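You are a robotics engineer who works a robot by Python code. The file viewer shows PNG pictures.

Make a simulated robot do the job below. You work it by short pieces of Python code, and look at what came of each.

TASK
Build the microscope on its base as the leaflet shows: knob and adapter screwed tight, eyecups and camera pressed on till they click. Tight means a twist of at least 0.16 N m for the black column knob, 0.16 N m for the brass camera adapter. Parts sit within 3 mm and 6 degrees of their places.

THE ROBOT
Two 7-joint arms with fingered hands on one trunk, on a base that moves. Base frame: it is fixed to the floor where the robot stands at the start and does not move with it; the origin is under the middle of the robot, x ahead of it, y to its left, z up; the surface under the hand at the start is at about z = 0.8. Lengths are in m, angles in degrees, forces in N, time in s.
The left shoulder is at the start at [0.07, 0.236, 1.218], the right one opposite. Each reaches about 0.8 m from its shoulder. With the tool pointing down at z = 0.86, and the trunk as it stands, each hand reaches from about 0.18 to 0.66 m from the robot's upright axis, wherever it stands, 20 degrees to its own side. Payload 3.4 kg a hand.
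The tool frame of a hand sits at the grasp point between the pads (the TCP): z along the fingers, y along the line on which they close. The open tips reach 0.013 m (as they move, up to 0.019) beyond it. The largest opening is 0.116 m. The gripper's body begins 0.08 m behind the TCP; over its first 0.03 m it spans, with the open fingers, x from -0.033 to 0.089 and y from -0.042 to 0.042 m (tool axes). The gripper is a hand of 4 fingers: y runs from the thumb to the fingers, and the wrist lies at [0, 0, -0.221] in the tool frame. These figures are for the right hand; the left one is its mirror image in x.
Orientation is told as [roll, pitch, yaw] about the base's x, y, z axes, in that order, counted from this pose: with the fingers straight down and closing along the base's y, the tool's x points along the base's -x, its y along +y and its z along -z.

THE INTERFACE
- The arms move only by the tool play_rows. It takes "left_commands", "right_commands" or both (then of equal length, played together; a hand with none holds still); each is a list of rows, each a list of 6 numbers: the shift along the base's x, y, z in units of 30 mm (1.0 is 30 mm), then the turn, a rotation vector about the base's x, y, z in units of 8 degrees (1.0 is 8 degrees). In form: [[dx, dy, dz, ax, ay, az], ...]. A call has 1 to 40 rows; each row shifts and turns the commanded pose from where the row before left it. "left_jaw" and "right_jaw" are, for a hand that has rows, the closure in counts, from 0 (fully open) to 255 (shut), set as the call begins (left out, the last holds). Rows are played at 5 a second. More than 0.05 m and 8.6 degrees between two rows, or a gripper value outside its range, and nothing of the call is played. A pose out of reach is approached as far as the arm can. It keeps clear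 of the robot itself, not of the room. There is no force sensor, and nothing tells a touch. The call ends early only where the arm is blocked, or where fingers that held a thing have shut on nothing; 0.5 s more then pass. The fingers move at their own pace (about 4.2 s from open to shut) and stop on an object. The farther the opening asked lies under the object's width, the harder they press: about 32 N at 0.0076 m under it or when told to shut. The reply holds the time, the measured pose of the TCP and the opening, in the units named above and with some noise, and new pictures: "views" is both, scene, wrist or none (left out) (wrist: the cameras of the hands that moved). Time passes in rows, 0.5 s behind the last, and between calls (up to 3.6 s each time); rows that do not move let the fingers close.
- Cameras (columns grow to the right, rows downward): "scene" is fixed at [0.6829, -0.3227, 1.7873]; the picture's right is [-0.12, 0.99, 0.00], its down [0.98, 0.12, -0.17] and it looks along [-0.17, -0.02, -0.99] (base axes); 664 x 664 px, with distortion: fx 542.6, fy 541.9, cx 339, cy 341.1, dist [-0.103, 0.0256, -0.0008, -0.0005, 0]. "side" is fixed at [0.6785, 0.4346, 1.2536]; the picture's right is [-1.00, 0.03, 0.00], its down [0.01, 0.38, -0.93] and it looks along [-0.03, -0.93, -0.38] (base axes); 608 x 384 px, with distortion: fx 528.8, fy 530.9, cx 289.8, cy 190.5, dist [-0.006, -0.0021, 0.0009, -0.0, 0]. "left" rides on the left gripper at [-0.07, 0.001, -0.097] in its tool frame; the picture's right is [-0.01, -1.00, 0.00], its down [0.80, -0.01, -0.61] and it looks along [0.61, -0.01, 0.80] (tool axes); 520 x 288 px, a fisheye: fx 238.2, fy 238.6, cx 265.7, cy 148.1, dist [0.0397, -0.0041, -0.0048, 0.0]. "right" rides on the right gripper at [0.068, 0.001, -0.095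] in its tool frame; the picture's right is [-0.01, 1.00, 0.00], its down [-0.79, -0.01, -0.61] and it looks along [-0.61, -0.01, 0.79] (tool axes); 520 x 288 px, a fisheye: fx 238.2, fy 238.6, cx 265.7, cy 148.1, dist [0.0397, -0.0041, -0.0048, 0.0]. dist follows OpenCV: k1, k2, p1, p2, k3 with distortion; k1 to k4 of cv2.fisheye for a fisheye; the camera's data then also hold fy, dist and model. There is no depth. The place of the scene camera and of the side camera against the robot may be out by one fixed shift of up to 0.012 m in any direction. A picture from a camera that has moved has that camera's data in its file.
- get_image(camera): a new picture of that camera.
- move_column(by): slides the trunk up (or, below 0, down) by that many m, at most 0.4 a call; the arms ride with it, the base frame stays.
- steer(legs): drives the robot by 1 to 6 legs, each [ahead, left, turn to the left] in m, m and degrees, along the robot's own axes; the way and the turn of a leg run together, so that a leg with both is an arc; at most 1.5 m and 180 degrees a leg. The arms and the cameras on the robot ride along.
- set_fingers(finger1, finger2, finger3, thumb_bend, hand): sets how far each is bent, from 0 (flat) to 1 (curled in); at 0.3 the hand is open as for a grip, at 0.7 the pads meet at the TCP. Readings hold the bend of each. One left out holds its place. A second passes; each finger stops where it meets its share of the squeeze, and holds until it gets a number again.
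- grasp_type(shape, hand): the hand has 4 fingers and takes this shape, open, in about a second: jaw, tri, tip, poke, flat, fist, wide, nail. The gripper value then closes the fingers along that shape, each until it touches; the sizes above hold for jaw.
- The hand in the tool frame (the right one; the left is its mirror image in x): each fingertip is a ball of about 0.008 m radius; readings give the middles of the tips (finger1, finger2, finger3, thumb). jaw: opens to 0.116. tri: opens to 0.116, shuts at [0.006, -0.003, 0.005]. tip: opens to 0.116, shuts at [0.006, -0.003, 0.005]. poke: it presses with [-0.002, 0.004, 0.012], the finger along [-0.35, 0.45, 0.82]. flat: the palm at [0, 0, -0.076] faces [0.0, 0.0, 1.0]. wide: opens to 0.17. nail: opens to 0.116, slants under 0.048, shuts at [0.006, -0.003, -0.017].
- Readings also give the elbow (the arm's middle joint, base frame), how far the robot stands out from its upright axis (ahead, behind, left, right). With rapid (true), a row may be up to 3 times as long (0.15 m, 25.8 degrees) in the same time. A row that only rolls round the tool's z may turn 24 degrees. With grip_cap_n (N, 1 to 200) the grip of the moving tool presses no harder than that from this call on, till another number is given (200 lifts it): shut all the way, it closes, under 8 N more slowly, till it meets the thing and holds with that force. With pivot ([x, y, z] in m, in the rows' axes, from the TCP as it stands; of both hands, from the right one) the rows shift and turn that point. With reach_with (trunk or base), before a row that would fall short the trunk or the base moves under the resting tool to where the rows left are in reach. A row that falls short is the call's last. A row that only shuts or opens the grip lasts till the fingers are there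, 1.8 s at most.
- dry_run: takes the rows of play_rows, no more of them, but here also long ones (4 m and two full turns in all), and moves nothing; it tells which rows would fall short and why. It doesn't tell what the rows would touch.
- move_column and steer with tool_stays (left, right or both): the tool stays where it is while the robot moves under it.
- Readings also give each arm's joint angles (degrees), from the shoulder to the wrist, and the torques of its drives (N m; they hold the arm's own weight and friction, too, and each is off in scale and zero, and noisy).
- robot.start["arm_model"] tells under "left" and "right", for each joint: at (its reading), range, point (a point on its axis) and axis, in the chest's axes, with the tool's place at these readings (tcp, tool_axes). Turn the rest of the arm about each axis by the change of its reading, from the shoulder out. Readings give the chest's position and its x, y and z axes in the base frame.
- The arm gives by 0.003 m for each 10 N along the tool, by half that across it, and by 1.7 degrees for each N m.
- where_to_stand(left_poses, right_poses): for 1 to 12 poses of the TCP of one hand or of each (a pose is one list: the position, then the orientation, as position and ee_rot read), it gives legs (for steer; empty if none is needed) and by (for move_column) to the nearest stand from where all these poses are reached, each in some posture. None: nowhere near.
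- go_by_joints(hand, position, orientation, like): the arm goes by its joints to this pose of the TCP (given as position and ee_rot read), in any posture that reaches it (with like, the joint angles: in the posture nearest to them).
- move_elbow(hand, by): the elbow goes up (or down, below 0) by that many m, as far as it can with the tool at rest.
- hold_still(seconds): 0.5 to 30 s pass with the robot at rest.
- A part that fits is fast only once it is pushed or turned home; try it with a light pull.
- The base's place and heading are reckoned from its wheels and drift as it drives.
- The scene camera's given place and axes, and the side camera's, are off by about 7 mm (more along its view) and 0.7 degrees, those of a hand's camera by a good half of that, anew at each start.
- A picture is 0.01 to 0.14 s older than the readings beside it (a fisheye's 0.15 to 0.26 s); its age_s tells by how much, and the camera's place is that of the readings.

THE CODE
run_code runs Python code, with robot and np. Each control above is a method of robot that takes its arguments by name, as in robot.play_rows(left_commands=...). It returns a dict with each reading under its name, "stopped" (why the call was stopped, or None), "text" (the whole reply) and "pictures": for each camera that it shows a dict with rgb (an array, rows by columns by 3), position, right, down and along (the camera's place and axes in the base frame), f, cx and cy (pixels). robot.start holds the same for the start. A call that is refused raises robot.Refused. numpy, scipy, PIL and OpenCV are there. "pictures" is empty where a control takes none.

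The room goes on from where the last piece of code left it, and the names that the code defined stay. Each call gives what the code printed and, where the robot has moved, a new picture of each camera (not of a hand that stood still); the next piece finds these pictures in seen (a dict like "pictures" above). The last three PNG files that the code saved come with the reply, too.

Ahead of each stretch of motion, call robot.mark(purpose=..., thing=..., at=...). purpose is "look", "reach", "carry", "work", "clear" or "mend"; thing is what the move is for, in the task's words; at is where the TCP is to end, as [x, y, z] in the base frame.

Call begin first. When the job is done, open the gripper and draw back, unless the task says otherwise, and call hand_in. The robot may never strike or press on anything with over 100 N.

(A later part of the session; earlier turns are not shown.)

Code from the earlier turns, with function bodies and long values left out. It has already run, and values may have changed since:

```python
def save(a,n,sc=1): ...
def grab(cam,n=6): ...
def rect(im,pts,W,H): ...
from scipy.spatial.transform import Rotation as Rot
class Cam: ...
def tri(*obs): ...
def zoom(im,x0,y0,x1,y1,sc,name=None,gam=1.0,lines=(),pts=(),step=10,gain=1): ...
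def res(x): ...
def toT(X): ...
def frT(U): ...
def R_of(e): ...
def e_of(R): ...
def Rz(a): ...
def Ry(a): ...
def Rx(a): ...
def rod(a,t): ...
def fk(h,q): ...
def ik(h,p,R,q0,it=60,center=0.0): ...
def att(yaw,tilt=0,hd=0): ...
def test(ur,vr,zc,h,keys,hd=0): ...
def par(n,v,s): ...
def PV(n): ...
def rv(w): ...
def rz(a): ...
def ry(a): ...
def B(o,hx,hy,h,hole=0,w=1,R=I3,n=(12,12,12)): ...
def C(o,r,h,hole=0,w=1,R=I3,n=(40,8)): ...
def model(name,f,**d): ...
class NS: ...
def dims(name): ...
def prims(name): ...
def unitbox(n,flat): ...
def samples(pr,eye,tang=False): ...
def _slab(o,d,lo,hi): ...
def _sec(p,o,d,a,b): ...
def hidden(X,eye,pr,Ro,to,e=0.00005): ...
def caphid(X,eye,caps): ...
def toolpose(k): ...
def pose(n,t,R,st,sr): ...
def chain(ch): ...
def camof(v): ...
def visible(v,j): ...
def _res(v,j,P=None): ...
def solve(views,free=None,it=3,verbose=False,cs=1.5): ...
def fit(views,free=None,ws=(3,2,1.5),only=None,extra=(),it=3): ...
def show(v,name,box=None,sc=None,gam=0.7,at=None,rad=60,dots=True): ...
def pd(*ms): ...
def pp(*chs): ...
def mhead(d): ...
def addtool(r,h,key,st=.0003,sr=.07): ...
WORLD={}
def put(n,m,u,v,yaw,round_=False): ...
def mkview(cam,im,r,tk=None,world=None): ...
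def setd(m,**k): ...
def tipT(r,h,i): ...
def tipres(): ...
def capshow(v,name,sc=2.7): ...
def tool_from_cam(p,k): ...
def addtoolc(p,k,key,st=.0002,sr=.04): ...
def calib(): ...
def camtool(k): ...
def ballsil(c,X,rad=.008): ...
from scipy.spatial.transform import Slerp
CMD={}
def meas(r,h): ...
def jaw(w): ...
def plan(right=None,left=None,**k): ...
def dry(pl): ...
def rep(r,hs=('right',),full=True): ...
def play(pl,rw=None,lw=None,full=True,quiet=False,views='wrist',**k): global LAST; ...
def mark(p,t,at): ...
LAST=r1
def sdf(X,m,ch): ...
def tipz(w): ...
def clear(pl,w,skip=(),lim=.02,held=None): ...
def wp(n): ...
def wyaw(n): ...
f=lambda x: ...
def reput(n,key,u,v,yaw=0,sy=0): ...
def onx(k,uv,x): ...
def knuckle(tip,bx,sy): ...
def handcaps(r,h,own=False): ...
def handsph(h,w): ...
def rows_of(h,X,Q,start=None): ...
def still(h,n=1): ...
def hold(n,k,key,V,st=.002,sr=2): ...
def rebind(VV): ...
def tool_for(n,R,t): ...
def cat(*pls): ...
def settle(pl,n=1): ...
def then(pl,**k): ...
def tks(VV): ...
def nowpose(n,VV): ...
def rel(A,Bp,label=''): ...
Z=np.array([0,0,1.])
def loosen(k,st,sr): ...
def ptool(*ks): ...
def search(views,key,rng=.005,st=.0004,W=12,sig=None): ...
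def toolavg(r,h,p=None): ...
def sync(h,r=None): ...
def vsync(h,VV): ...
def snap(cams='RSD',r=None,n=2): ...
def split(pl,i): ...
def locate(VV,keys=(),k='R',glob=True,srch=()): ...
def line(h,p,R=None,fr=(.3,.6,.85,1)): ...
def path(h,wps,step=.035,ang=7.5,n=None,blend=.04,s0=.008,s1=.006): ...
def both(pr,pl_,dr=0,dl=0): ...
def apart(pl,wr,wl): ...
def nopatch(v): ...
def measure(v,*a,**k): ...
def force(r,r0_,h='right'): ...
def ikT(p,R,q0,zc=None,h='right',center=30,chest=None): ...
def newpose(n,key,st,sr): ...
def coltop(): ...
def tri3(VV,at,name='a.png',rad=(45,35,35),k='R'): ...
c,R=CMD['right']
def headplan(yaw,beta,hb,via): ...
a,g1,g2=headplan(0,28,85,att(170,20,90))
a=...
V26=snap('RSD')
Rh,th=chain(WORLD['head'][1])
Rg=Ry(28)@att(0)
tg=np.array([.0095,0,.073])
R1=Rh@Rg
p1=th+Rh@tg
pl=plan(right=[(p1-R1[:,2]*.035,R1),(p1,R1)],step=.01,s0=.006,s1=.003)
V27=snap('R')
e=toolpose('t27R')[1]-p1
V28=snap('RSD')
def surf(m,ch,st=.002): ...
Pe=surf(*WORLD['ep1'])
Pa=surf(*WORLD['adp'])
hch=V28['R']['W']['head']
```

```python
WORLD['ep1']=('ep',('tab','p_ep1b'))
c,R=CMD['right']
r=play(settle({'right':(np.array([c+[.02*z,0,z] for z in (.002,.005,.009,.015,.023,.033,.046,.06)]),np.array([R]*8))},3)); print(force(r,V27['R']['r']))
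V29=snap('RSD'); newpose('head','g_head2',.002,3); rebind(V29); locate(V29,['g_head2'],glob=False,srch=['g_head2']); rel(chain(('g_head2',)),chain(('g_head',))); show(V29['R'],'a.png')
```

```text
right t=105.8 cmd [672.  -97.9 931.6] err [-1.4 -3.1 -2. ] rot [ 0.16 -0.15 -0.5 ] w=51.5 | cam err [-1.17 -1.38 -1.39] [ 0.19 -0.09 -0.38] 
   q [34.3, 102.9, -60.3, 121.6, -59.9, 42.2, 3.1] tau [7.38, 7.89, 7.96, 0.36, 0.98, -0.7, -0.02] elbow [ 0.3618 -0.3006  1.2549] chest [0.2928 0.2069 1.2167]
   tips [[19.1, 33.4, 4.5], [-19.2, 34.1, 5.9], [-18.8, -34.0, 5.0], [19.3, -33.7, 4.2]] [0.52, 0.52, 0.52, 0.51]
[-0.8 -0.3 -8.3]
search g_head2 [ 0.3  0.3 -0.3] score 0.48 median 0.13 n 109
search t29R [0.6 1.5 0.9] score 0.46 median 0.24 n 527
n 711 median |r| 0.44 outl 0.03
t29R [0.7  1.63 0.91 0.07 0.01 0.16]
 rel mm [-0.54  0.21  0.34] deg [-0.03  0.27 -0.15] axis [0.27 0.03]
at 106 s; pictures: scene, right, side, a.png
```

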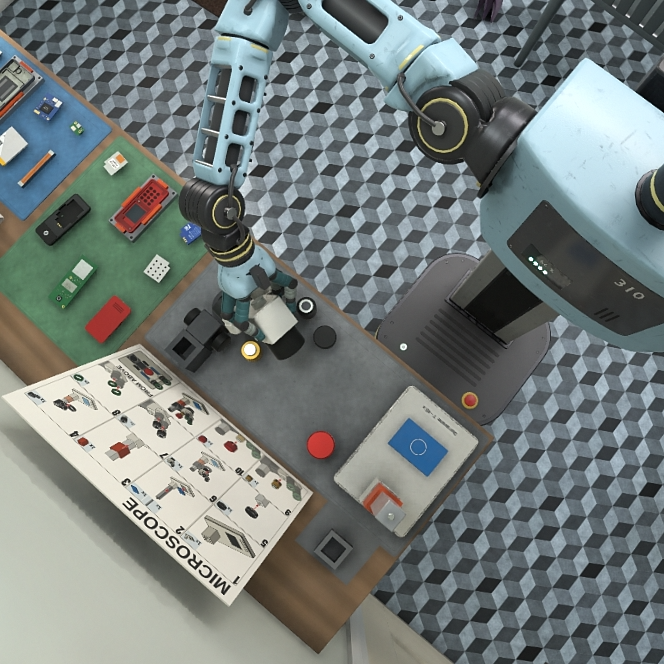

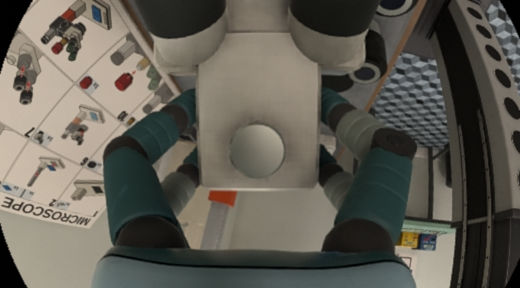

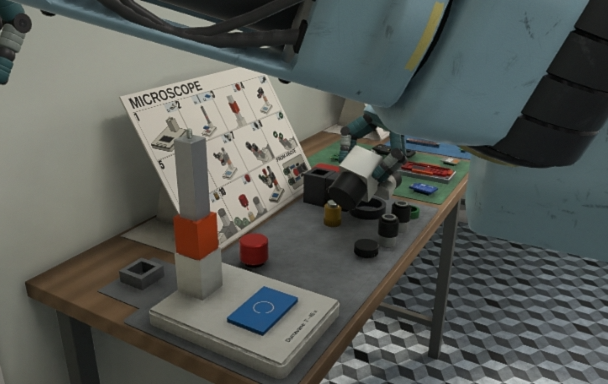

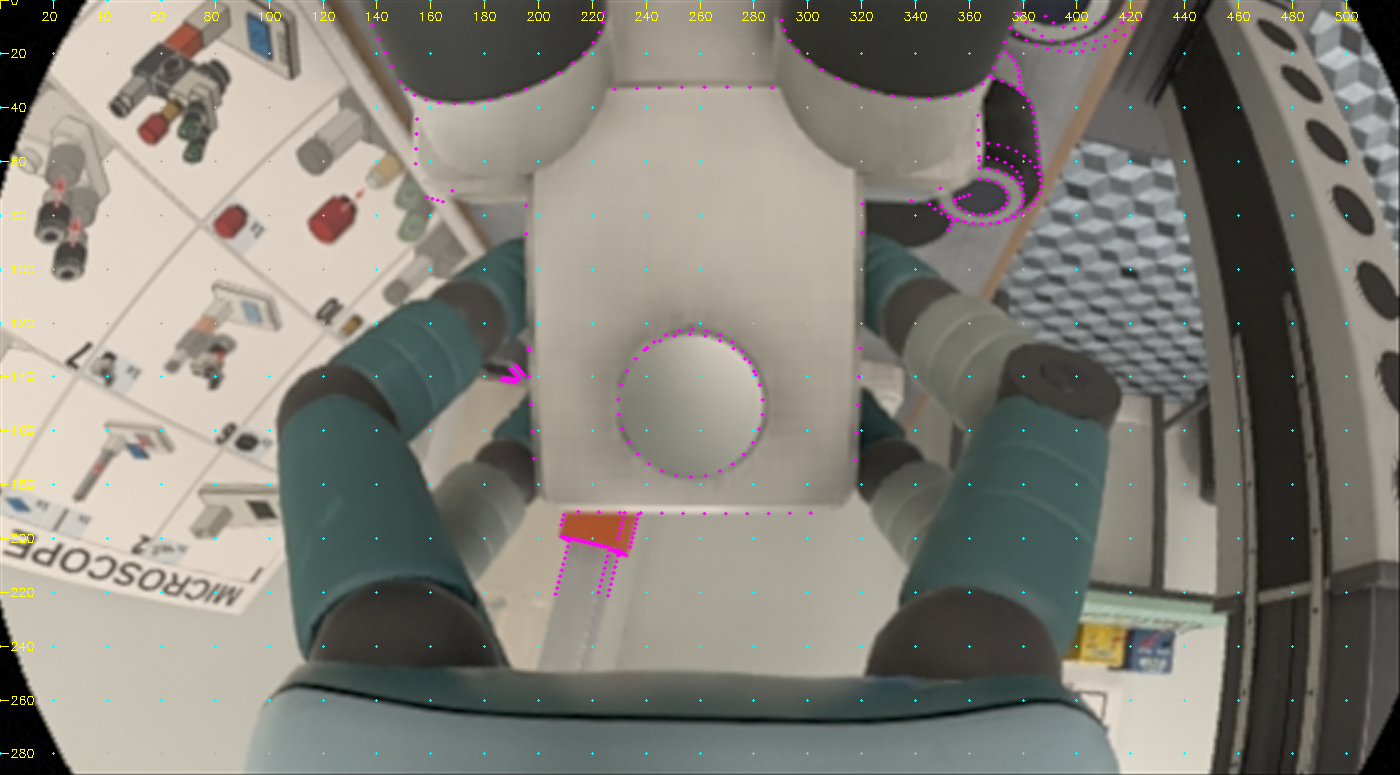

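```python
vsync('right',V29); zt=PV('tab')[2]; spot=np.array([.728,.008,zt]); c,R0_=CMD['right']
p,R=tool_for('head',Rz(88),spot+Z*.008)
Rm=Slerp([0,1],Rot.from_matrix([R0_,R]))(.5).as_matrix()
pl=plan(right=[((.70,-.035,.955),Rm),(p+Z*.04,R),(p,R)],step=.02,ang=5.5,s0=.006,s1=.003,blend=.02); clear(pl,.052,lim=.04)
mark('mend','head',p); r=play(settle(pl,4))
V30=snap('RSD'); newpose('head','g_head3',.002,3); rebind(V30); locate(V30,['g_head3'],glob=True,srch=['g_head3']); rel(nowpose('head',V30),(Rz(88),spot)); tri3(V30,spot+Z*.07,rad=(130,60,60))
```

```text
vsync [-0.56 -0.59 -0.77] [ 0.25 -0.11 -0.27]
right clear: ['car-held 25.1mm@0.0', 'ep1-held 14.4mm@0.0', 'ep2-held 37.6mm@0.0', 'adp-held 33.5mm@0.0', 'table-held 8.0mm@17.0']
right t=110.6 cmd [728.7  17.7 883.2] err [ 0.4 -1.  -0.5] rot [-0.19 -0.02  0.14] w=51.2 | cam err [ 1.07  0.01 -0.54] [-0.13  0.14  0.01] 
   q [73.0, 34.1, -94.0, 100.3, -115.6, 105.7, 71.4] tau [15.31, 0.22, 7.62, 1.32, -0.49, 1.51, -0.01] elbow [ 0.5965 -0.1513  1.1464] chest [0.2925 0.2076 1.216 ]
   tips [[19.3, 32.8, 4.9], [-18.9, 33.1, 4.5], [-18.8, -34.0, 5.0], [19.3, -33.7, 4.2]] [0.53, 0.53, 0.52, 0.51]
search g_head3 [-0.   0.3  0.3] score 0.45 median 0.12 n 105
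search t30R [-0.   1.2  0.3] score 0.46 median 0.23 n 429
n 589 median |r| 0.49 outl 0.03
n 50982 median |r| 0.32 outl 0.02
t30R [-0.06  1.03  0.16  0.05  0.15  0.04]
 rel mm [2.15 0.   7.3 ] deg [ 0.37 -0.99  0.19] axis [-0.99 -0.37]
at 111 s; pictures: scene, right, side, a.png
```

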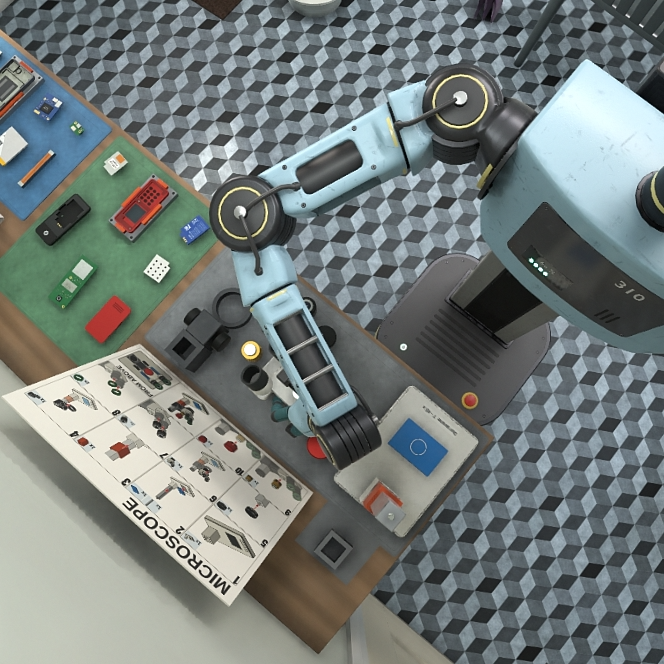

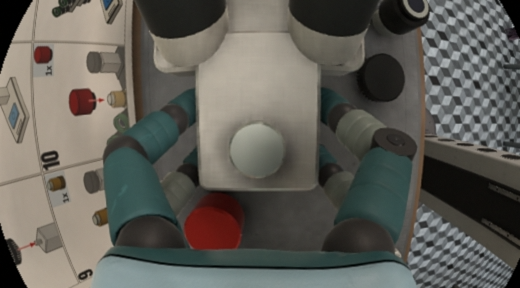

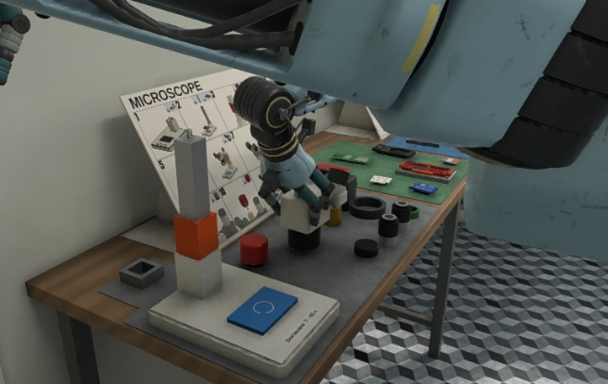

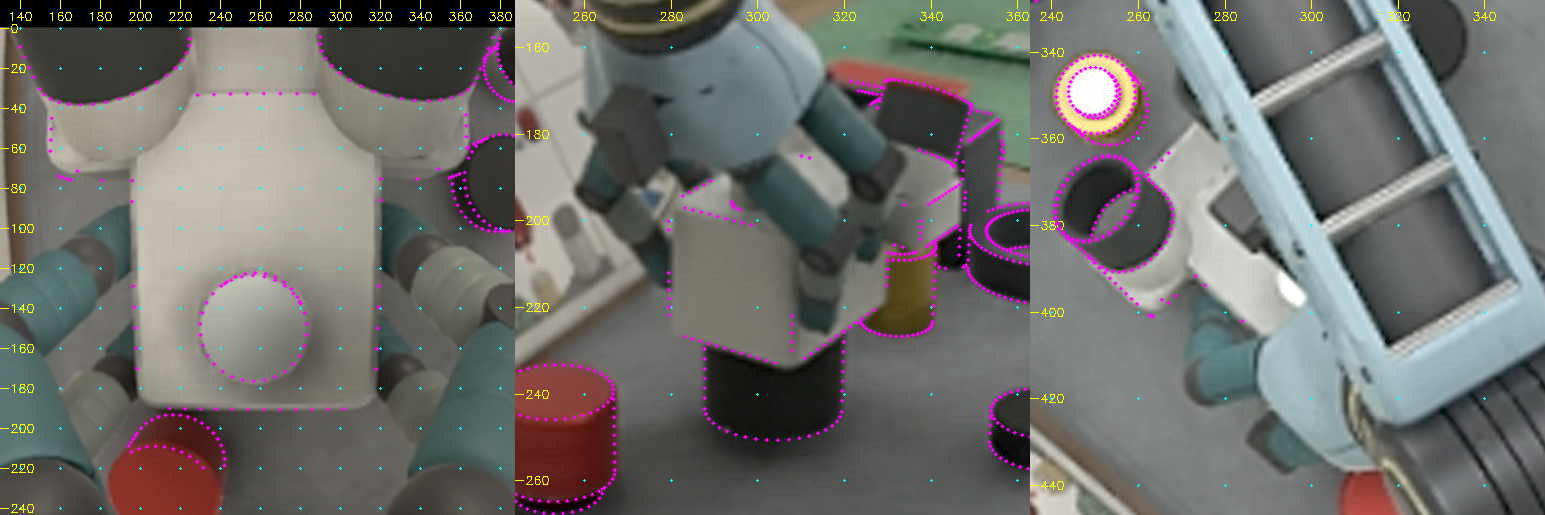

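```python
vsync('right',V30); zt=PV('tab')[2]; spot=nowpose('head',V30)[1]*[1,1,0]+Z*zt
p,R=tool_for('head',Rz(88),spot)
r=play(settle({'right':(np.array([p+Z*z for z in (.004,.0015,0,-.0018)]),np.array([R]*4))},4)); print(force(r,V30['R']['r']))
V31=snap('RSD'); locate(V31,[],glob=False); rel(nowpose('head',V31),(Rz(88),spot))
```

```text
vsync [ 0.65  0.53 -0.36] [-0.11  0.21  0.11]
right t=112.9 cmd [728.9  19.5 873.6] err [-0.7 -1.1  1.4] rot [-0.2  -0.3   0.16] w=51.2 | cam err [-1.83  0.01  1.93] [-0.18 -0.26  0.09] 
   q [75.3, 32.6, -98.5, 99.3, -114.5, 103.6, 73.2] tau [13.35, -0.24, 6.31, 1.06, -0.24, 0.97, 0.03] elbow [ 0.6029 -0.142   1.1523] chest [0.2919 0.2077 1.2164]
   tips [[19.3, 32.8, 4.9], [-18.9, 33.1, 4.5], [-19.5, -34.4, 4.2], [19.3, -33.7, 4.2]] [0.53, 0.53, 0.52, 0.51]
[ 0.3 -0.1  5.4]
search t31R [0.6 0.6 0.9] score 0.51 median 0.24 n 415
n 579 median |r| 0.52 outl 0.02
t31R [ 0.73  0.54  0.65 -0.01  0.16  0.03]
 rel mm [-0.26  0.34  0.57] deg [-0.13  0.2   0.15] axis [0.2  0.13]
at 113 s; pictures: scene, right, side
```

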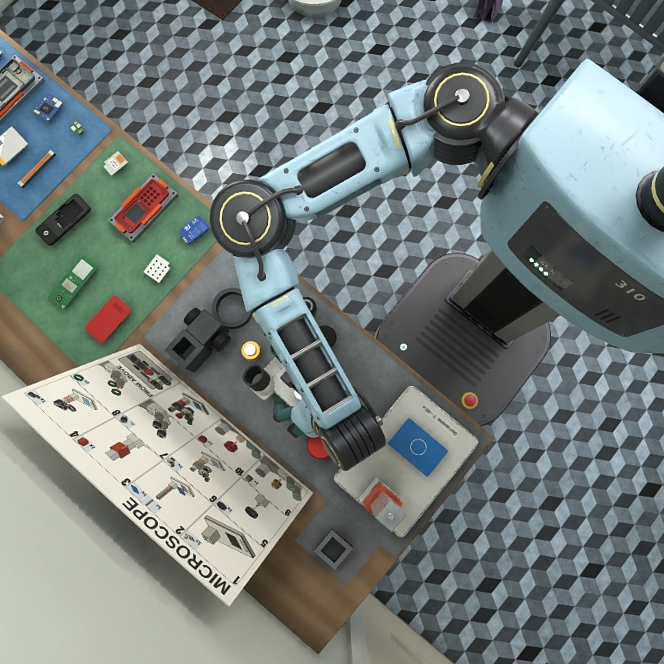

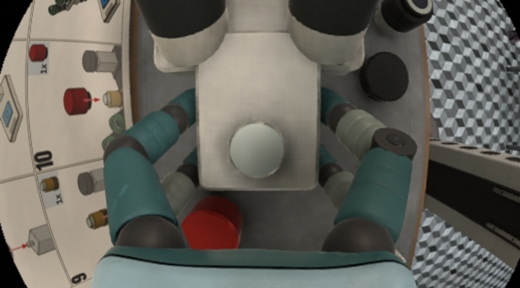

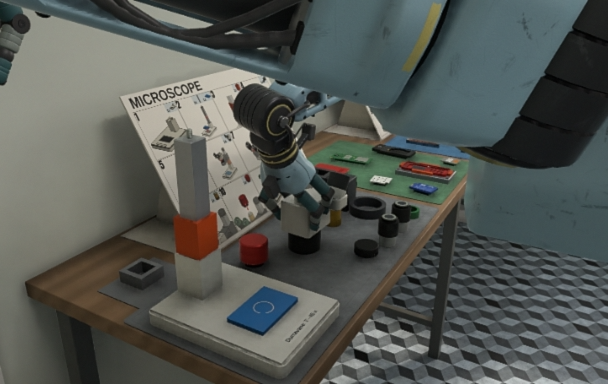

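```python
c,R=CMD['right']; mark('clear','head',c-R[:,2]*.08)
r=play(settle({'right':(np.array([c-Z*.0007]),np.array([R]))},6),rw=.08)
Rn,tn=nowpose('head',V31); pose('p_head3',[tn[0],tn[1],0],Rz(88.1),[.003,.003,0],[.3,.3,3]); WORLD['head']=('head',('tab','p_head3'))
V32=snap('RSD'); locate(V32,['p_head3'],glob=False); pp(WORLD['head'][1]); tri3(V32,spot+Z*.07,rad=(130,60,60))
```

```text
right t=116.6 cmd [728.9  19.5 872.9] err [-1.  -0.6  0.2] rot [-0.29 -0.21 -0.39] w=80.3 | cam err [-0.79  0.04 -0.27] [-0.22 -0.34 -0.4 ] 
   q [75.0, 32.4, -98.5, 98.7, -114.5, 103.4, 73.4] tau [11.97, 0.02, 5.5, 0.84, -0.12, 0.45, -0.03] elbow [ 0.607  -0.1447  1.152 ] chest [0.2911 0.2084 1.2176]
   tips [[19.3, 48.2, 5.4], [-19.9, 48.2, 4.4], [-19.5, -48.5, 4.8], [19.1, -48.9, 4.5]] [0.42, 0.42, 0.42, 0.43]
search t32R [0.6 0.6 1.5] score 0.36 median 0.14 n 255
n 520 median |r| 0.52 outl 0.02
t32R [ 0.47  0.21  0.25 -0.02  0.31 -0.06]
('tab', 'p_head3') [727.73   9.33 802.73] [ 0.17  0.24 87.76] sd [0.2  0.23 0.   0.13 0.11 0.07]
at 117 s; pictures: scene, right, side, a.png
```

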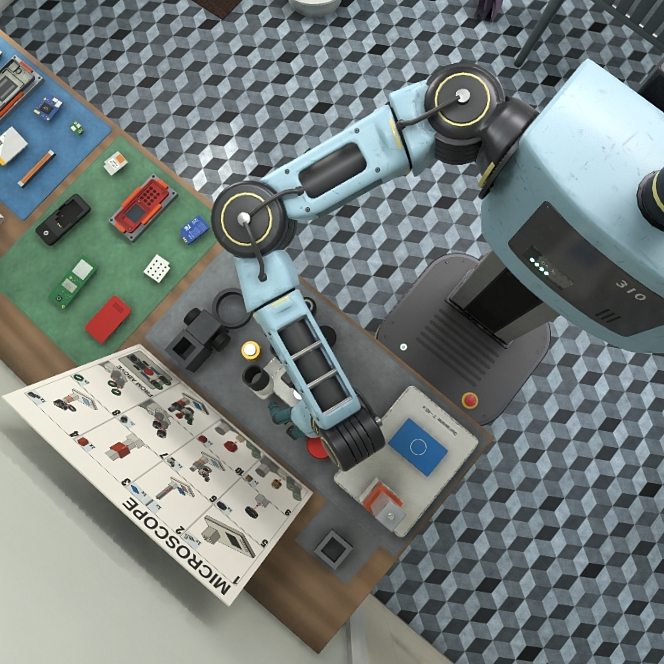

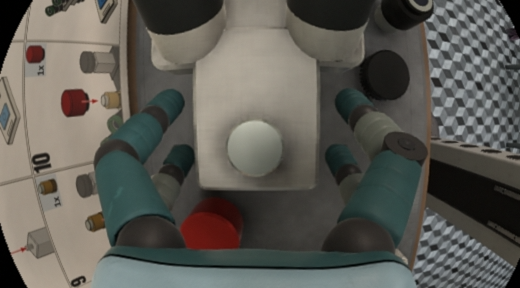

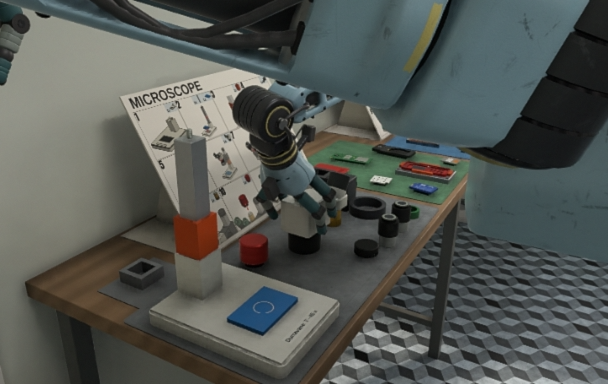

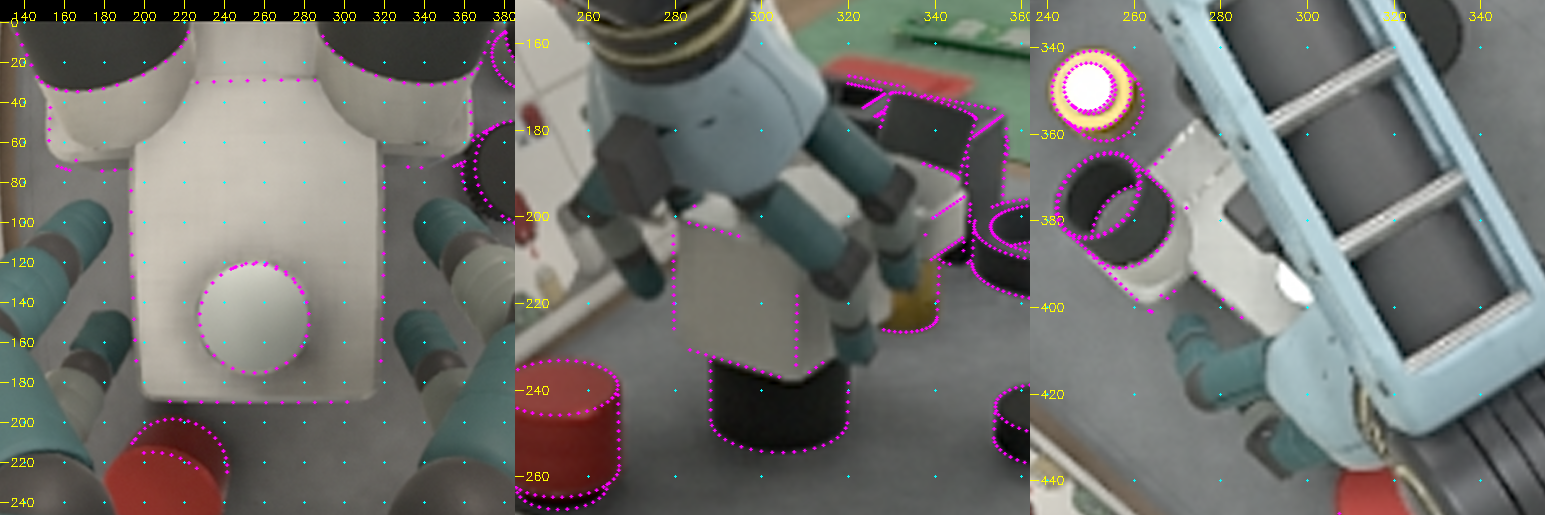

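```python
vsync('right',V32); c,R=CMD['right']; Rk=att(wyaw('car')); gk=wp('car')+Z*(dims('car').h-.005)
pl=plan(right=[(c+[0,.02,.07],None),((.74,.0,1.03),att(62,8,-90)),((.79,-.15,1.02),att(15)),(gk+Z*.09,Rk),(gk+Z*.04,Rk)],step=.026,ang=7,s0=.006,s1=.004,blend=.03); clear(pl,.08,lim=.04); clear(split(pl,0)[1],.064,lim=.04)
dry(then(pl,right=[(gk,Rk)]))
a,b=split(pl,6); r=play(a,full=False); mark('reach','carrier',gk); r=play(settle(b,3),rw=.064)
V33=snap('RSD'); newpose('car','p_car3',[.003,.003,0],[0,0,2]); rebind(V33); locate(V33,['p_car3'],glob=True); pp(WORLD['car'][1],('tab','p_car2'),WORLD['head'][1]); pd('car'); show(V33['R'],'a.png')
```

```text
vsync [-0.41 -0.09  0.24] [-0.28  0.03 -0.46]
right clear: ['car-tip 30.0mm@24.0', 'cam-mid 39.0mm@0.0', 'head-tip 7.5mm@0.0']
right clear: ['car-tip 25.7mm@24.0', 'cam-mid 38.5mm@0.0', 'head-tip 3.3mm@0.0']
29 rows every row is in reach
right fingertips at the last pose, as now bent (base frame): [[0.579, -0.545, 0.857], [0.611, -0.566, 0.857], [0.56, -0.647, 0.858], [0.528, -0.626, 0.858]]
right t=118.5 cmd [731.2  30.4 963. ] err [-0.3  0.5  0.5] rot [-0.14 -0.45  0.51] w=80.2 | cam err [-0.95 -0.31 -0.74] [ 0.01 -0.34  0.5 ] 
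right t=124.2 cmd [ 804.1 -184.2  901.9] err [-1.6 -1.9 -0.2] rot [-0.2  -0.    0.23] w=63.9 | cam err [-2.45 -1.55  0.46] [-0.27 -0.06  0.36] 
   q [84.9, 64.6, -99.5, 82.5, -90.7, 75.6, 108.9] tau [10.92, 1.04, 5.87, -0.45, 0.04, 0.06, -0.03] elbow [ 0.5135 -0.256   1.2002] chest [0.2911 0.2075 1.2178]
   tips [[18.6, 39.5, 4.9], [-19.2, 39.3, 4.5], [-19.1, -40.2, 4.7], [18.6, -39.9, 4.8]] [0.48, 0.48, 0.48, 0.48]
search t33R [0.9 1.8 0.3] score 0.36 median 0.13 n 423
n 985 median |r| 0.32 outl 0.02
n 55153 median |r| 0.33 outl 0.02
t33R [ 0.9   1.56 -0.46  0.07  0.07  0.03]
('tab', 'p_car3') [ 803.83 -184.24  802.73] [-0.   0.   0.8] sd [0.26 0.25 0.   0.   0.   0.07]
('tab', 'p_car2') [ 803.88 -184.4   802.73] [-0.    0.    0.73] sd [0.26 0.23 0.   0.   0.   0.05]
('tab', 'p_head3') [727.53   8.73 802.73] [ 0.17  0.21 87.84] sd [0.23 0.23 0.   0.08 0.08 0.08]
car a=24.75(0.02) h=64.17(0.06) i=14.87(0.02) bx=-74.41(0.07) bw=21.51(0.04) bh=63.31(0.07) kx=-49.89(0.08) ky=26.31(0.09) kz=37.15(0.14) kr=17.32(0.08) kh=14.74(0.11) rx=-109.72(0.07) ro=36.65(0.03) rh=19.17(0.08) ri=28.93(0.03)
at 124 s; pictures: scene, right, side, a.png
```

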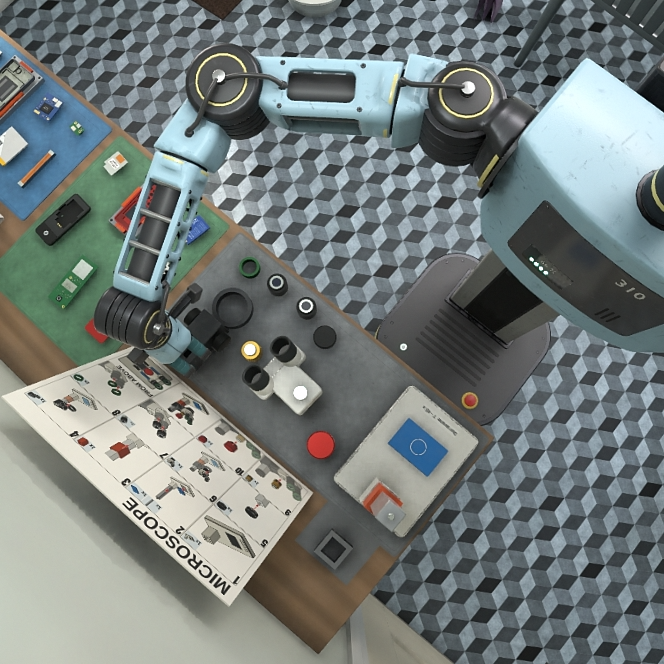

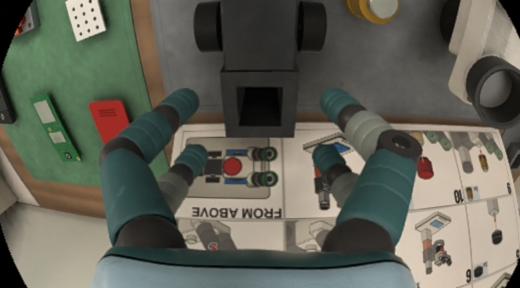

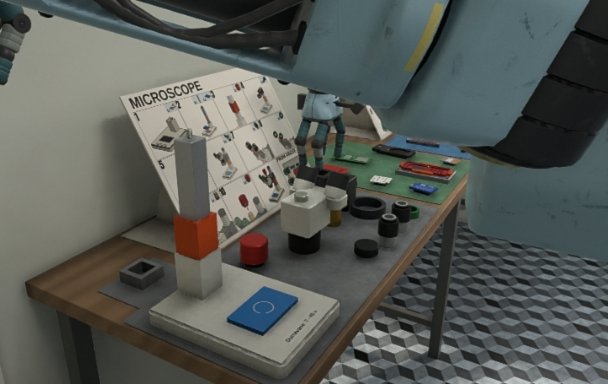

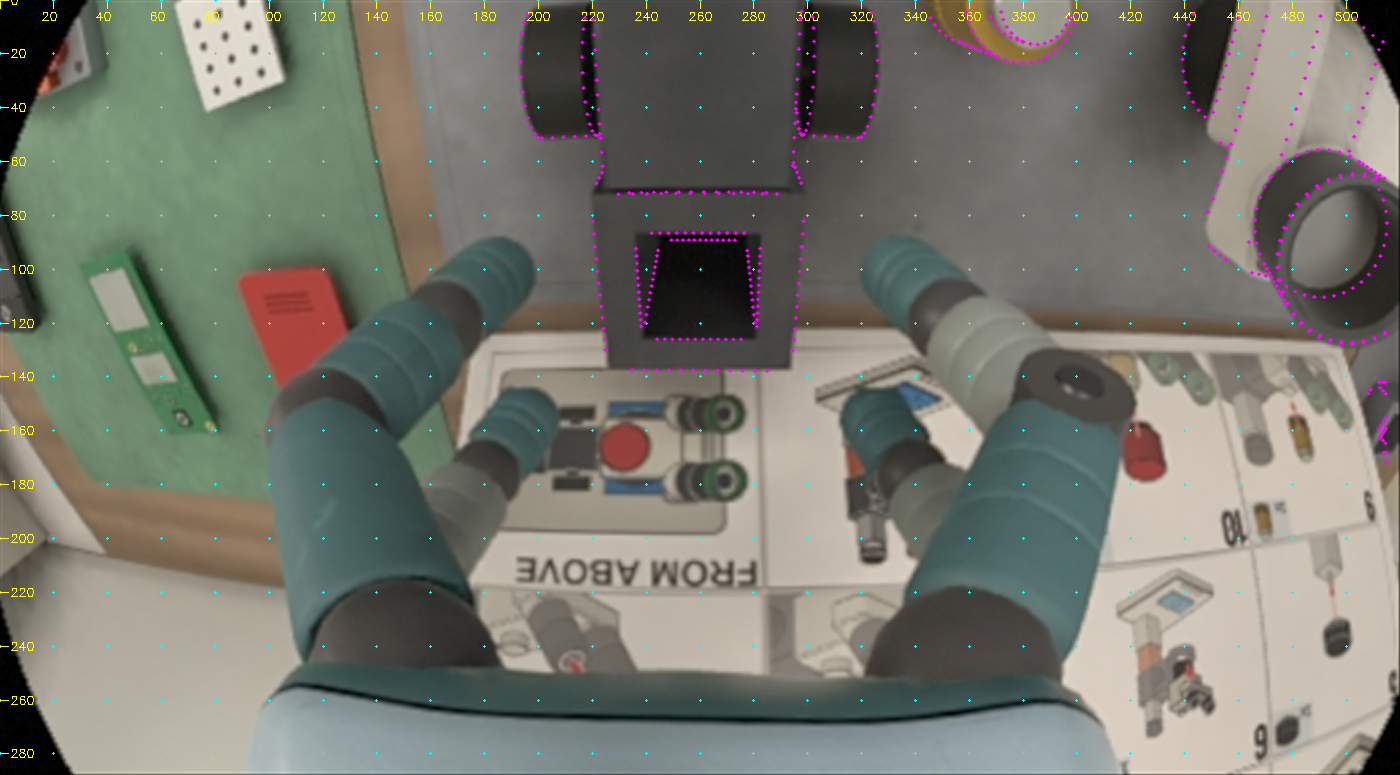

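```python
vsync('right',V33); Rk=att(wyaw('car')); gk=wp('car')+Z*(dims('car').h-.006)
pl=plan(right=[(gk,Rk)],step=.012,s0=.008,s1=.003); clear(pl,.064)
r=play(settle(pl,3)); V34=snap('R'); locate(V34,[],glob=False); e=toolpose('t34R')[1]-gk; print(e); assert np.abs(e).max()<.003
vsync('right',V34); r=play(settle(line('right',gk,Rk,(1,)),5),rw=0,grip_cap_n=30)
V35=snap('RSD'); Rh,th=chain(WORLD['car'][1]); hold('car','R','g_car',V35['R']); rebind(V35); locate(V35,['g_car'],glob=False,srch=['g_car']); rel(nowpose('car',V35),(Rh,th))
vsync('right',V35); c,_=CMD['right']; Rc,tc=coltop(); Rb,tb=chain(WORLD['base'][1]); p,R=tool_for('car',Rc,tc+Z*.007)
pl=plan(right=[(c+Z*.09,None),((.785,-.13,1.08),R),(p+[0,-.11,.04],R),(p+Z*.04,R),(p,R)],step=.028,s0=.004,s1=.003,blend=.03); clear(pl,.046,lim=.05); dry(then(pl,right=[(p-Z*.117,R)]))
```

```text
vsync [-1.13 -0.15 -0.34] [-0.16  0.04  0.33]
right clear: ['car-tip 7.2mm@3.5']
right t=126.7 cmd [ 803.8 -184.2  860.9] err [-0.7 -0.6  1.4] rot [-0.2  0.1 -0.3] w=63.9 | cam err [-0.22 -1.53  1.15] [-0.16  0.05 -0.21] 
   q [80.3, 62.1, -100.3, 78.8, -91.1, 70.6, 108.6] tau [11.16, 1.58, 5.41, -0.4, 0.03, 0.09, -0.01] elbow [ 0.5212 -0.25    1.1907] chest [0.2912 0.2075 1.2178]
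   tips [[18.6, 39.5, 4.9], [-19.2, 39.3, 4.5], [-19.1, -40.2, 4.7], [18.6, -39.9, 4.8]] [0.48, 0.48, 0.48, 0.48]
search t34R [-0.   1.2 -0. ] score 0.42 median 0.12 n 289
n 318 median |r| 0.59 outl 0.02
t34R [ 0.07  1.11 -0.14  0.1  -0.11  0.11]
[-0.0004  0.0001  0.0011]
vsync [-0.39  0.06  1.13] [-0.08 -0.04 -0.15]
right t=129.4 cmd [ 803.8 -184.2  860.9] err [ 0.6 -1.  -1.6] rot [-0.1  0.1 -0.2] w=44.0 | cam err [ 1.58 -1.48 -1.97] [-0.07  0.06 -0.1 ] 
   q [80.0, 61.8, -100.3, 78.3, -91.1, 70.3, 108.3] tau [11.7, 1.13, 6.2, -0.14, 0.32, 0.13, 0.01] elbow [ 0.5213 -0.2505  1.185 ] chest [0.2916 0.2084 1.2177]
   tips [[19.0, 29.8, 4.8], [-18.8, 30.7, 4.5], [-18.8, -29.8, 4.7], [19.3, -29.5, 4.5]] [0.55, 0.55, 0.56, 0.54]
search g_car [-0.  -0.  -0.3] score 0.39 median 0.09 n 175
search t35R [-0.   0.6  0.3] score 0.48 median 0.24 n 610
n 791 median |r| 0.3 outl 0.01
t35R [-0.04  0.97  0.34  0.07 -0.08  0.18]
 rel mm [0.06 0.81 0.03] deg [-0.03  0.09  0.19] axis [0.09 0.03]
vsync [ 1.04 -0.29 -1.44] [-0.01  0.    0.03]
right clear: ['col-held 7.0mm@29.0', 'col-tip 47.9mm@29.0', 'ep1-held 42.3mm@3.2', 'cup1-held 28.2mm@0.0', 'adp-held 25.6mm@0.0', 'leaf-held 24.0mm@0.2', 'leaf-tip 42.0mm@0.0', 'table-held -0.0mm@0.0', 'table-tip 43.7mm@0.0']
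37 rows every row is in reach
right fingertips at the last pose, as now bent (base frame): [[0.774, -0.197, 0.994], [0.805, -0.218, 0.994], [0.773, -0.267, 0.994], [0.741, -0.246, 0.994]]
at 129 s; pictures: scene, right, side
```

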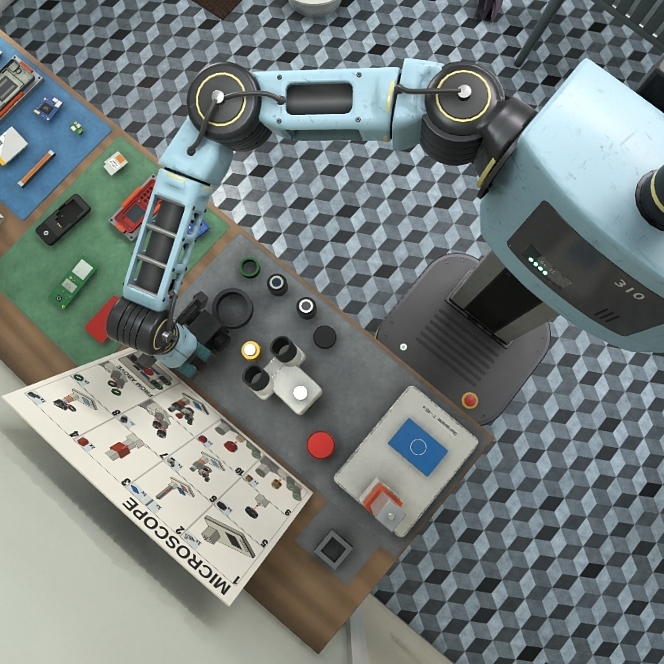

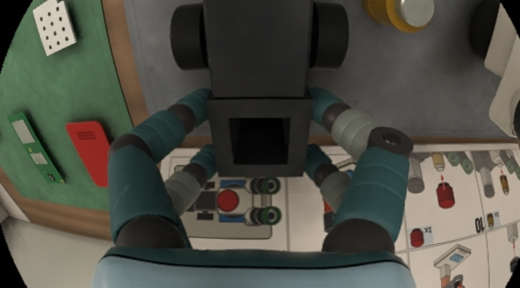

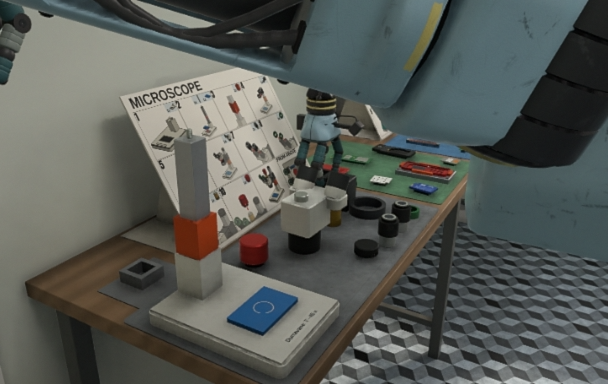

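```python
mark('carry','carrier',p-Z*.117); a,b=split(pl,5); r=play(a); print(force(r,V34['R']['r']))
V36=snap('R',n=1); newpose('car','g_car2',.002,3); rebind(V36); fit([V36['R']],['g_car2'],ws=(3,2,1.5),only=('car',)); dR,dt=rel(chain(('g_car2',)),chain(('g_car',)))
assert np.degrees(Rot.from_matrix(dR).magnitude())<2.5
r=play(settle(b,4))
V37=snap('RSD'); newpose('car','g_car3',.002,3); newpose('col','p_col4',[.0003,.0003,.0002],[.2,.2,.7]); rebind(V37); locate(V37,['g_car3','p_col4'],glob=True,srch=['g_car3']); rel(nowpose('car',V37),coltop()); rel(chain(('g_car3',)),chain(('g_car',))); pp(('p_col4',))
show(V37['R'],'a.png'); save(np.hstack([show(V37['D'],None,(150,50,310,210),5),show(V37['S'],None,(330,400,490,560),5)]),'b.png')
```

```text
right t=131.1 cmd [ 804.9 -184.5  916.5] err [-0.3 -0.5  1.5] rot [-0.19 -0.31 -0.33] w=44.0 | cam err [ 0.15 -0.89  1.6 ] [-0.24 -0.3  -0.27] 
   q [86.9, 65.2, -99.6, 83.3, -90.2, 77.1, 109.6] tau [13.12, -0.06, 7.54, -0.7, 0.13, 0.32, -0.07] elbow [ 0.5099 -0.258   1.2079] chest [0.2929 0.2077 1.2184]
   tips [[19.0, 29.8, 4.8], [-18.8, 30.7, 4.5], [-18.8, -29.8, 4.7], [19.3, -29.5, 4.5]] [0.55, 0.55, 0.56, 0.55]
[ 1.  -0.3 -6.5]
n 179 median |r| 0.55 outl 0.0
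 rel mm [ 0.   -0.16  0.1 ] deg [-0.23 -0.2  -0.25] axis [-0.19  0.23]
right t=138.2 cmd [ 774.   230.8 1113.8] err [-0.5 -2.   2. ] rot [-0.23  0.22 -0.2 ] w=44.0 | cam err [-0.49 -2.28  2.2 ] [-0.24  0.16 -0.04] 
   q [106.4, 10.0, -90.0, 74.6, -75.1, 97.0, 157.2] tau [15.33, 1.7, 7.04, -1.77, 0.26, 0.17, -0.05] elbow [ 0.6298 -0.0383  1.2947] chest [0.2923 0.2092 1.2164]
   tips [[19.0, 29.8, 4.8], [-18.8, 30.7, 4.5], [-18.8, -29.8, 4.7], [19.3, -29.5, 4.5]] [0.55, 0.55, 0.56, 0.55]
search g_car3 [-0. -0. -0.] score 0.45 median 0.10 n 173
search t37R [ 0.9 -0.6 -3. ] score 0.49 median 0.23 n 651
n 966 median |r| 0.4 outl 0.01
n 57857 median |r| 0.33 outl 0.02
t37R [ 0.42 -0.16 -2.11 -0.02 -0.02 -0.05]
 rel mm [ 0.44 -2.86  7.19] deg [-0.67 -0.7  -0.87] axis [-0.7   0.68]
 rel mm [ 0.86 -0.35 -0.16] deg [-0.43 -0.83 -0.28] axis [-0.83  0.43]
('p_col4',) [-0.3  -0.26 19.96] [ 0.1   0.22 -0.22] sd [0.25 0.26 0.18 0.12 0.12 0.36]
at 138 s; pictures: scene, right, side, a.png, b.png
```

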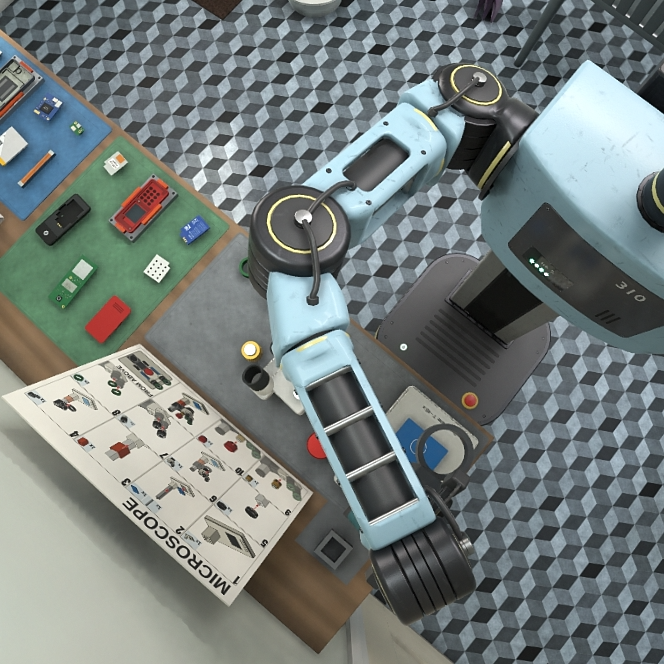

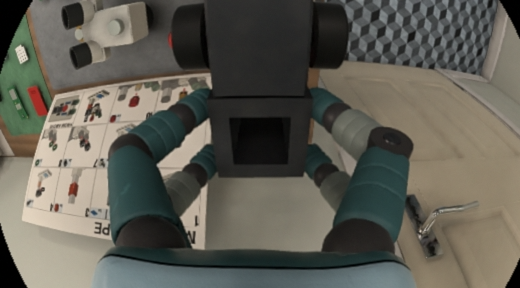

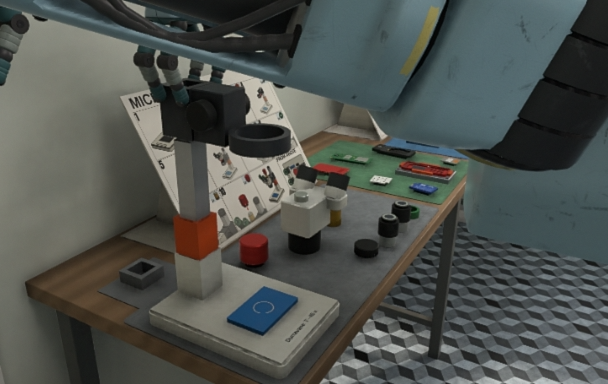

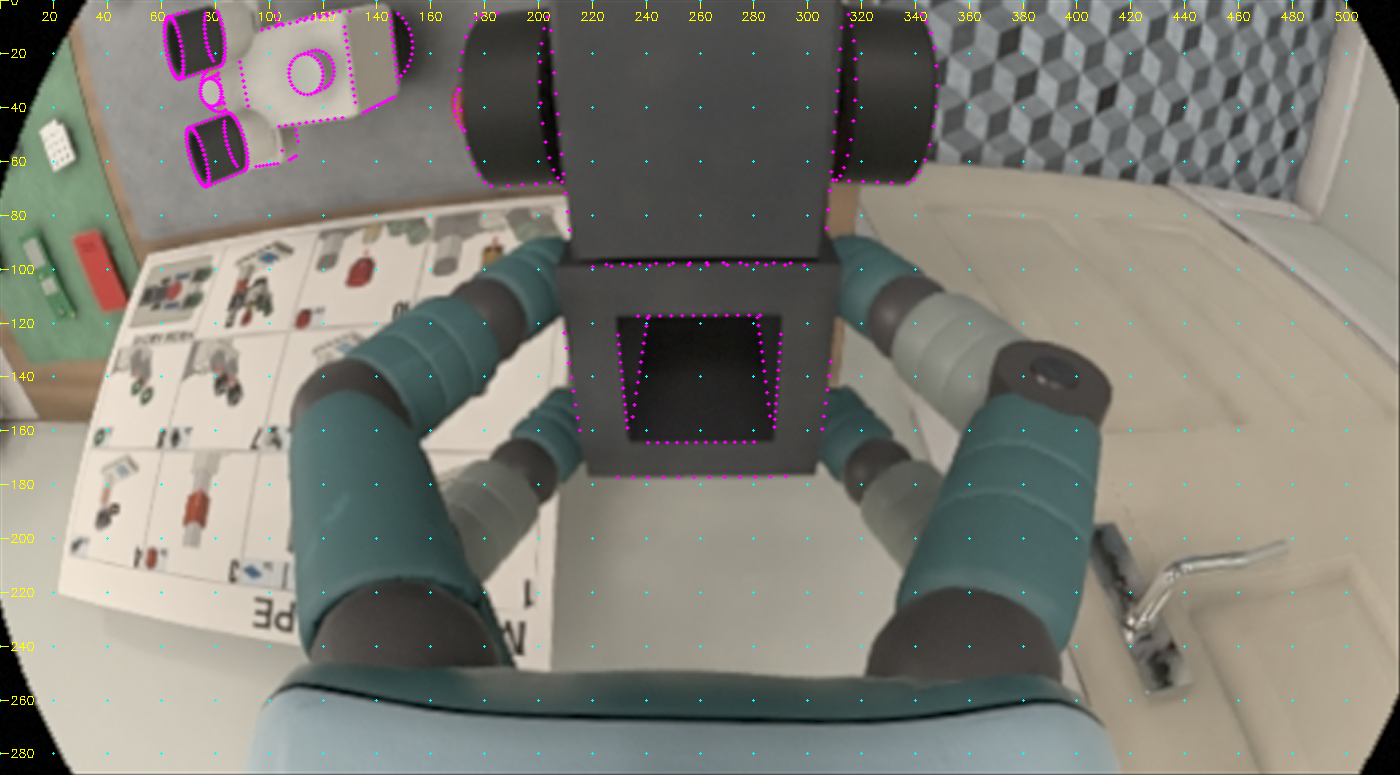

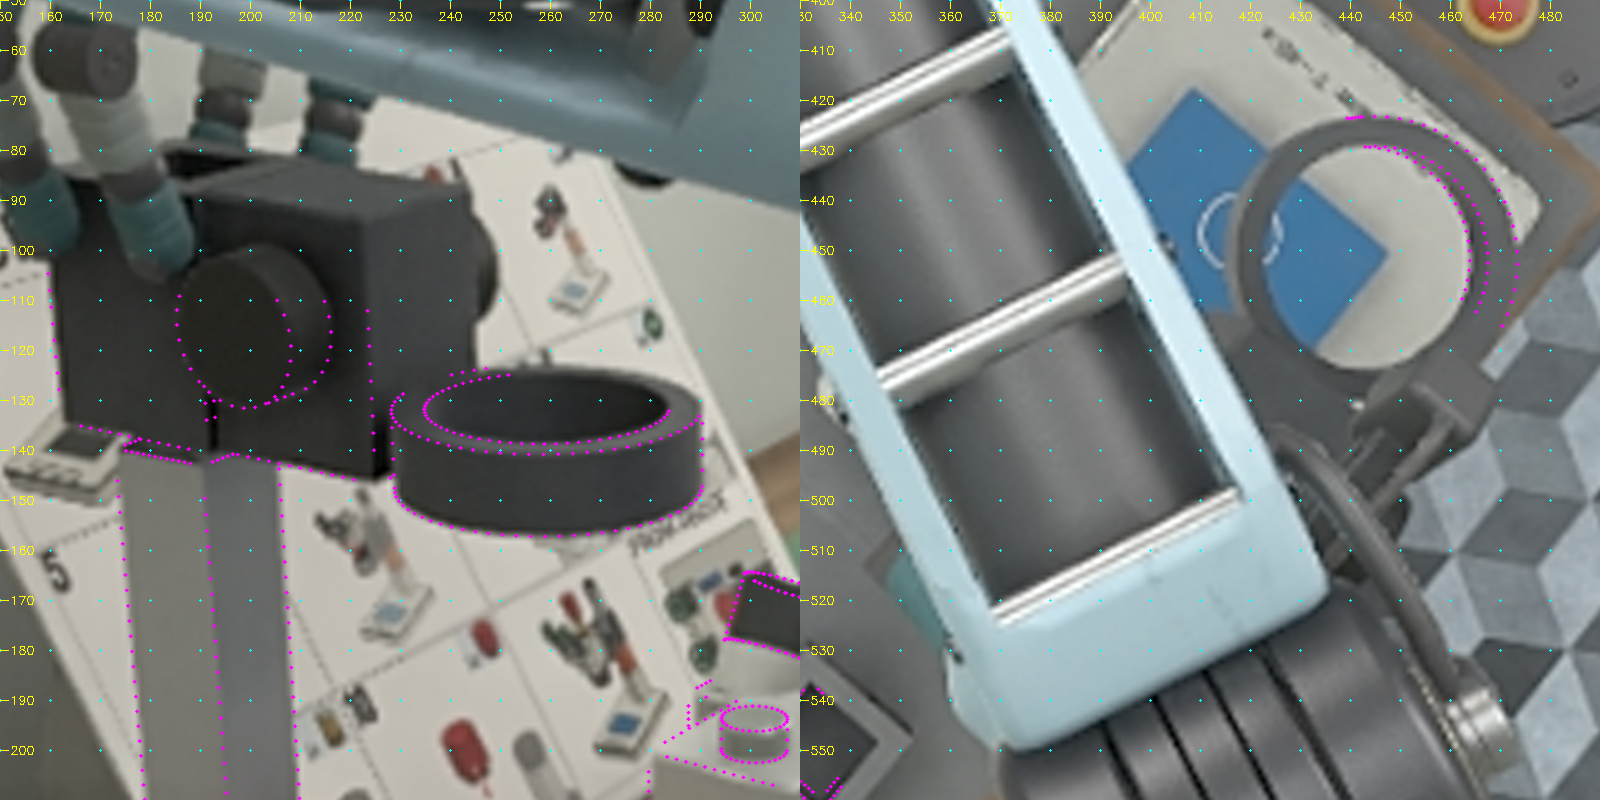

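```python
_hc=handcaps
def handcaps(r,h,own=False):
    c=_hc(r,h,own)
    if own: return c
    a,b,_=c[-2]; c[-2]=(a,b,.044 if h=='right' else .036); c[-1]=(c[-1][0],c[-1][1],.055 if h=='right' else .04); c.append((a,a,.054)); return c
for k in 'SD': V37[k]['caps']=handcaps(LAST,'right')+handcaps(LAST,'left')
fit(list(V37.values()),tks(V37)+['g_car3','p_col4'],ws=(1.5,1.5)); rel(nowpose('car',V37),coltop()); pp(('p_col4',),('g_car3',)); print(coltop()[1])
vsync('right',V37); Rc,tc=coltop(); p,R=tool_for('car',Rc,tc+Z*.0025)
r=play(settle(line('right',p,R,(.6,1)),4))
V38=snap('RSD'); locate(V38,[],glob=False); rel(nowpose('car',V38),coltop())
save(np.hstack([show(V38['D'],None,(150,50,310,210),5),show(V38['S'],None,(330,400,490,560),5)]),'b.png')
```

```text
n 1167 median |r| 0.38 outl 0.01
n 1169 median |r| 0.38 outl 0.01
 rel mm [ 0.51 -2.74  7.4 ] deg [-0.51 -0.82 -0.81] axis [-0.82  0.51]
('p_col4',) [-0.3  -0.26 19.96] [ 0.1   0.21 -0.22] sd [0.25 0.26 0.17 0.11 0.11 0.36]
('g_car3',) [ 0.02  0.93 56.82] [-179.69    0.84  179.94] sd [0.08 0.09 0.09 0.08 0.06 0.05]
[0.773  0.232  1.0498]
vsync [-0.12 -2.34  0.15] [-0.22  0.16 -0.17]
right t=140.1 cmd [ 774.1  230.7 1109.1] err [0.  0.9 0.9] rot [-0.21  0.04 -0.34] w=44.0 | cam err [0.75 1.04 1.64] [-0.13 -0.04 -0.27] 
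   q [105.7, 9.6, -90.1, 73.8, -74.9, 96.7, 156.2] tau [15.4, 1.45, 7.1, -1.87, 0.3, 0.18, -0.04] elbow [ 0.6292 -0.0374  1.2897] chest [0.2923 0.2092 1.2164]
   tips [[19.0, 29.8, 4.8], [-18.8, 30.7, 4.5], [-18.8, -29.8, 4.7], [19.3, -29.5, 4.5]] [0.55, 0.55, 0.56, 0.55]
search t38R [-0.  -0.9 -1.5] score 0.52 median 0.24 n 931
n 1104 median |r| 0.43 outl 0.0
t38R [-0.18 -0.84 -1.45  0.   -0.    0.08]
 rel mm [ 0.2  -0.02  2.34] deg [-0.17 -0.   -0.23] axis [-0.    0.17]
at 140 s; pictures: scene, right, side, b.png
```

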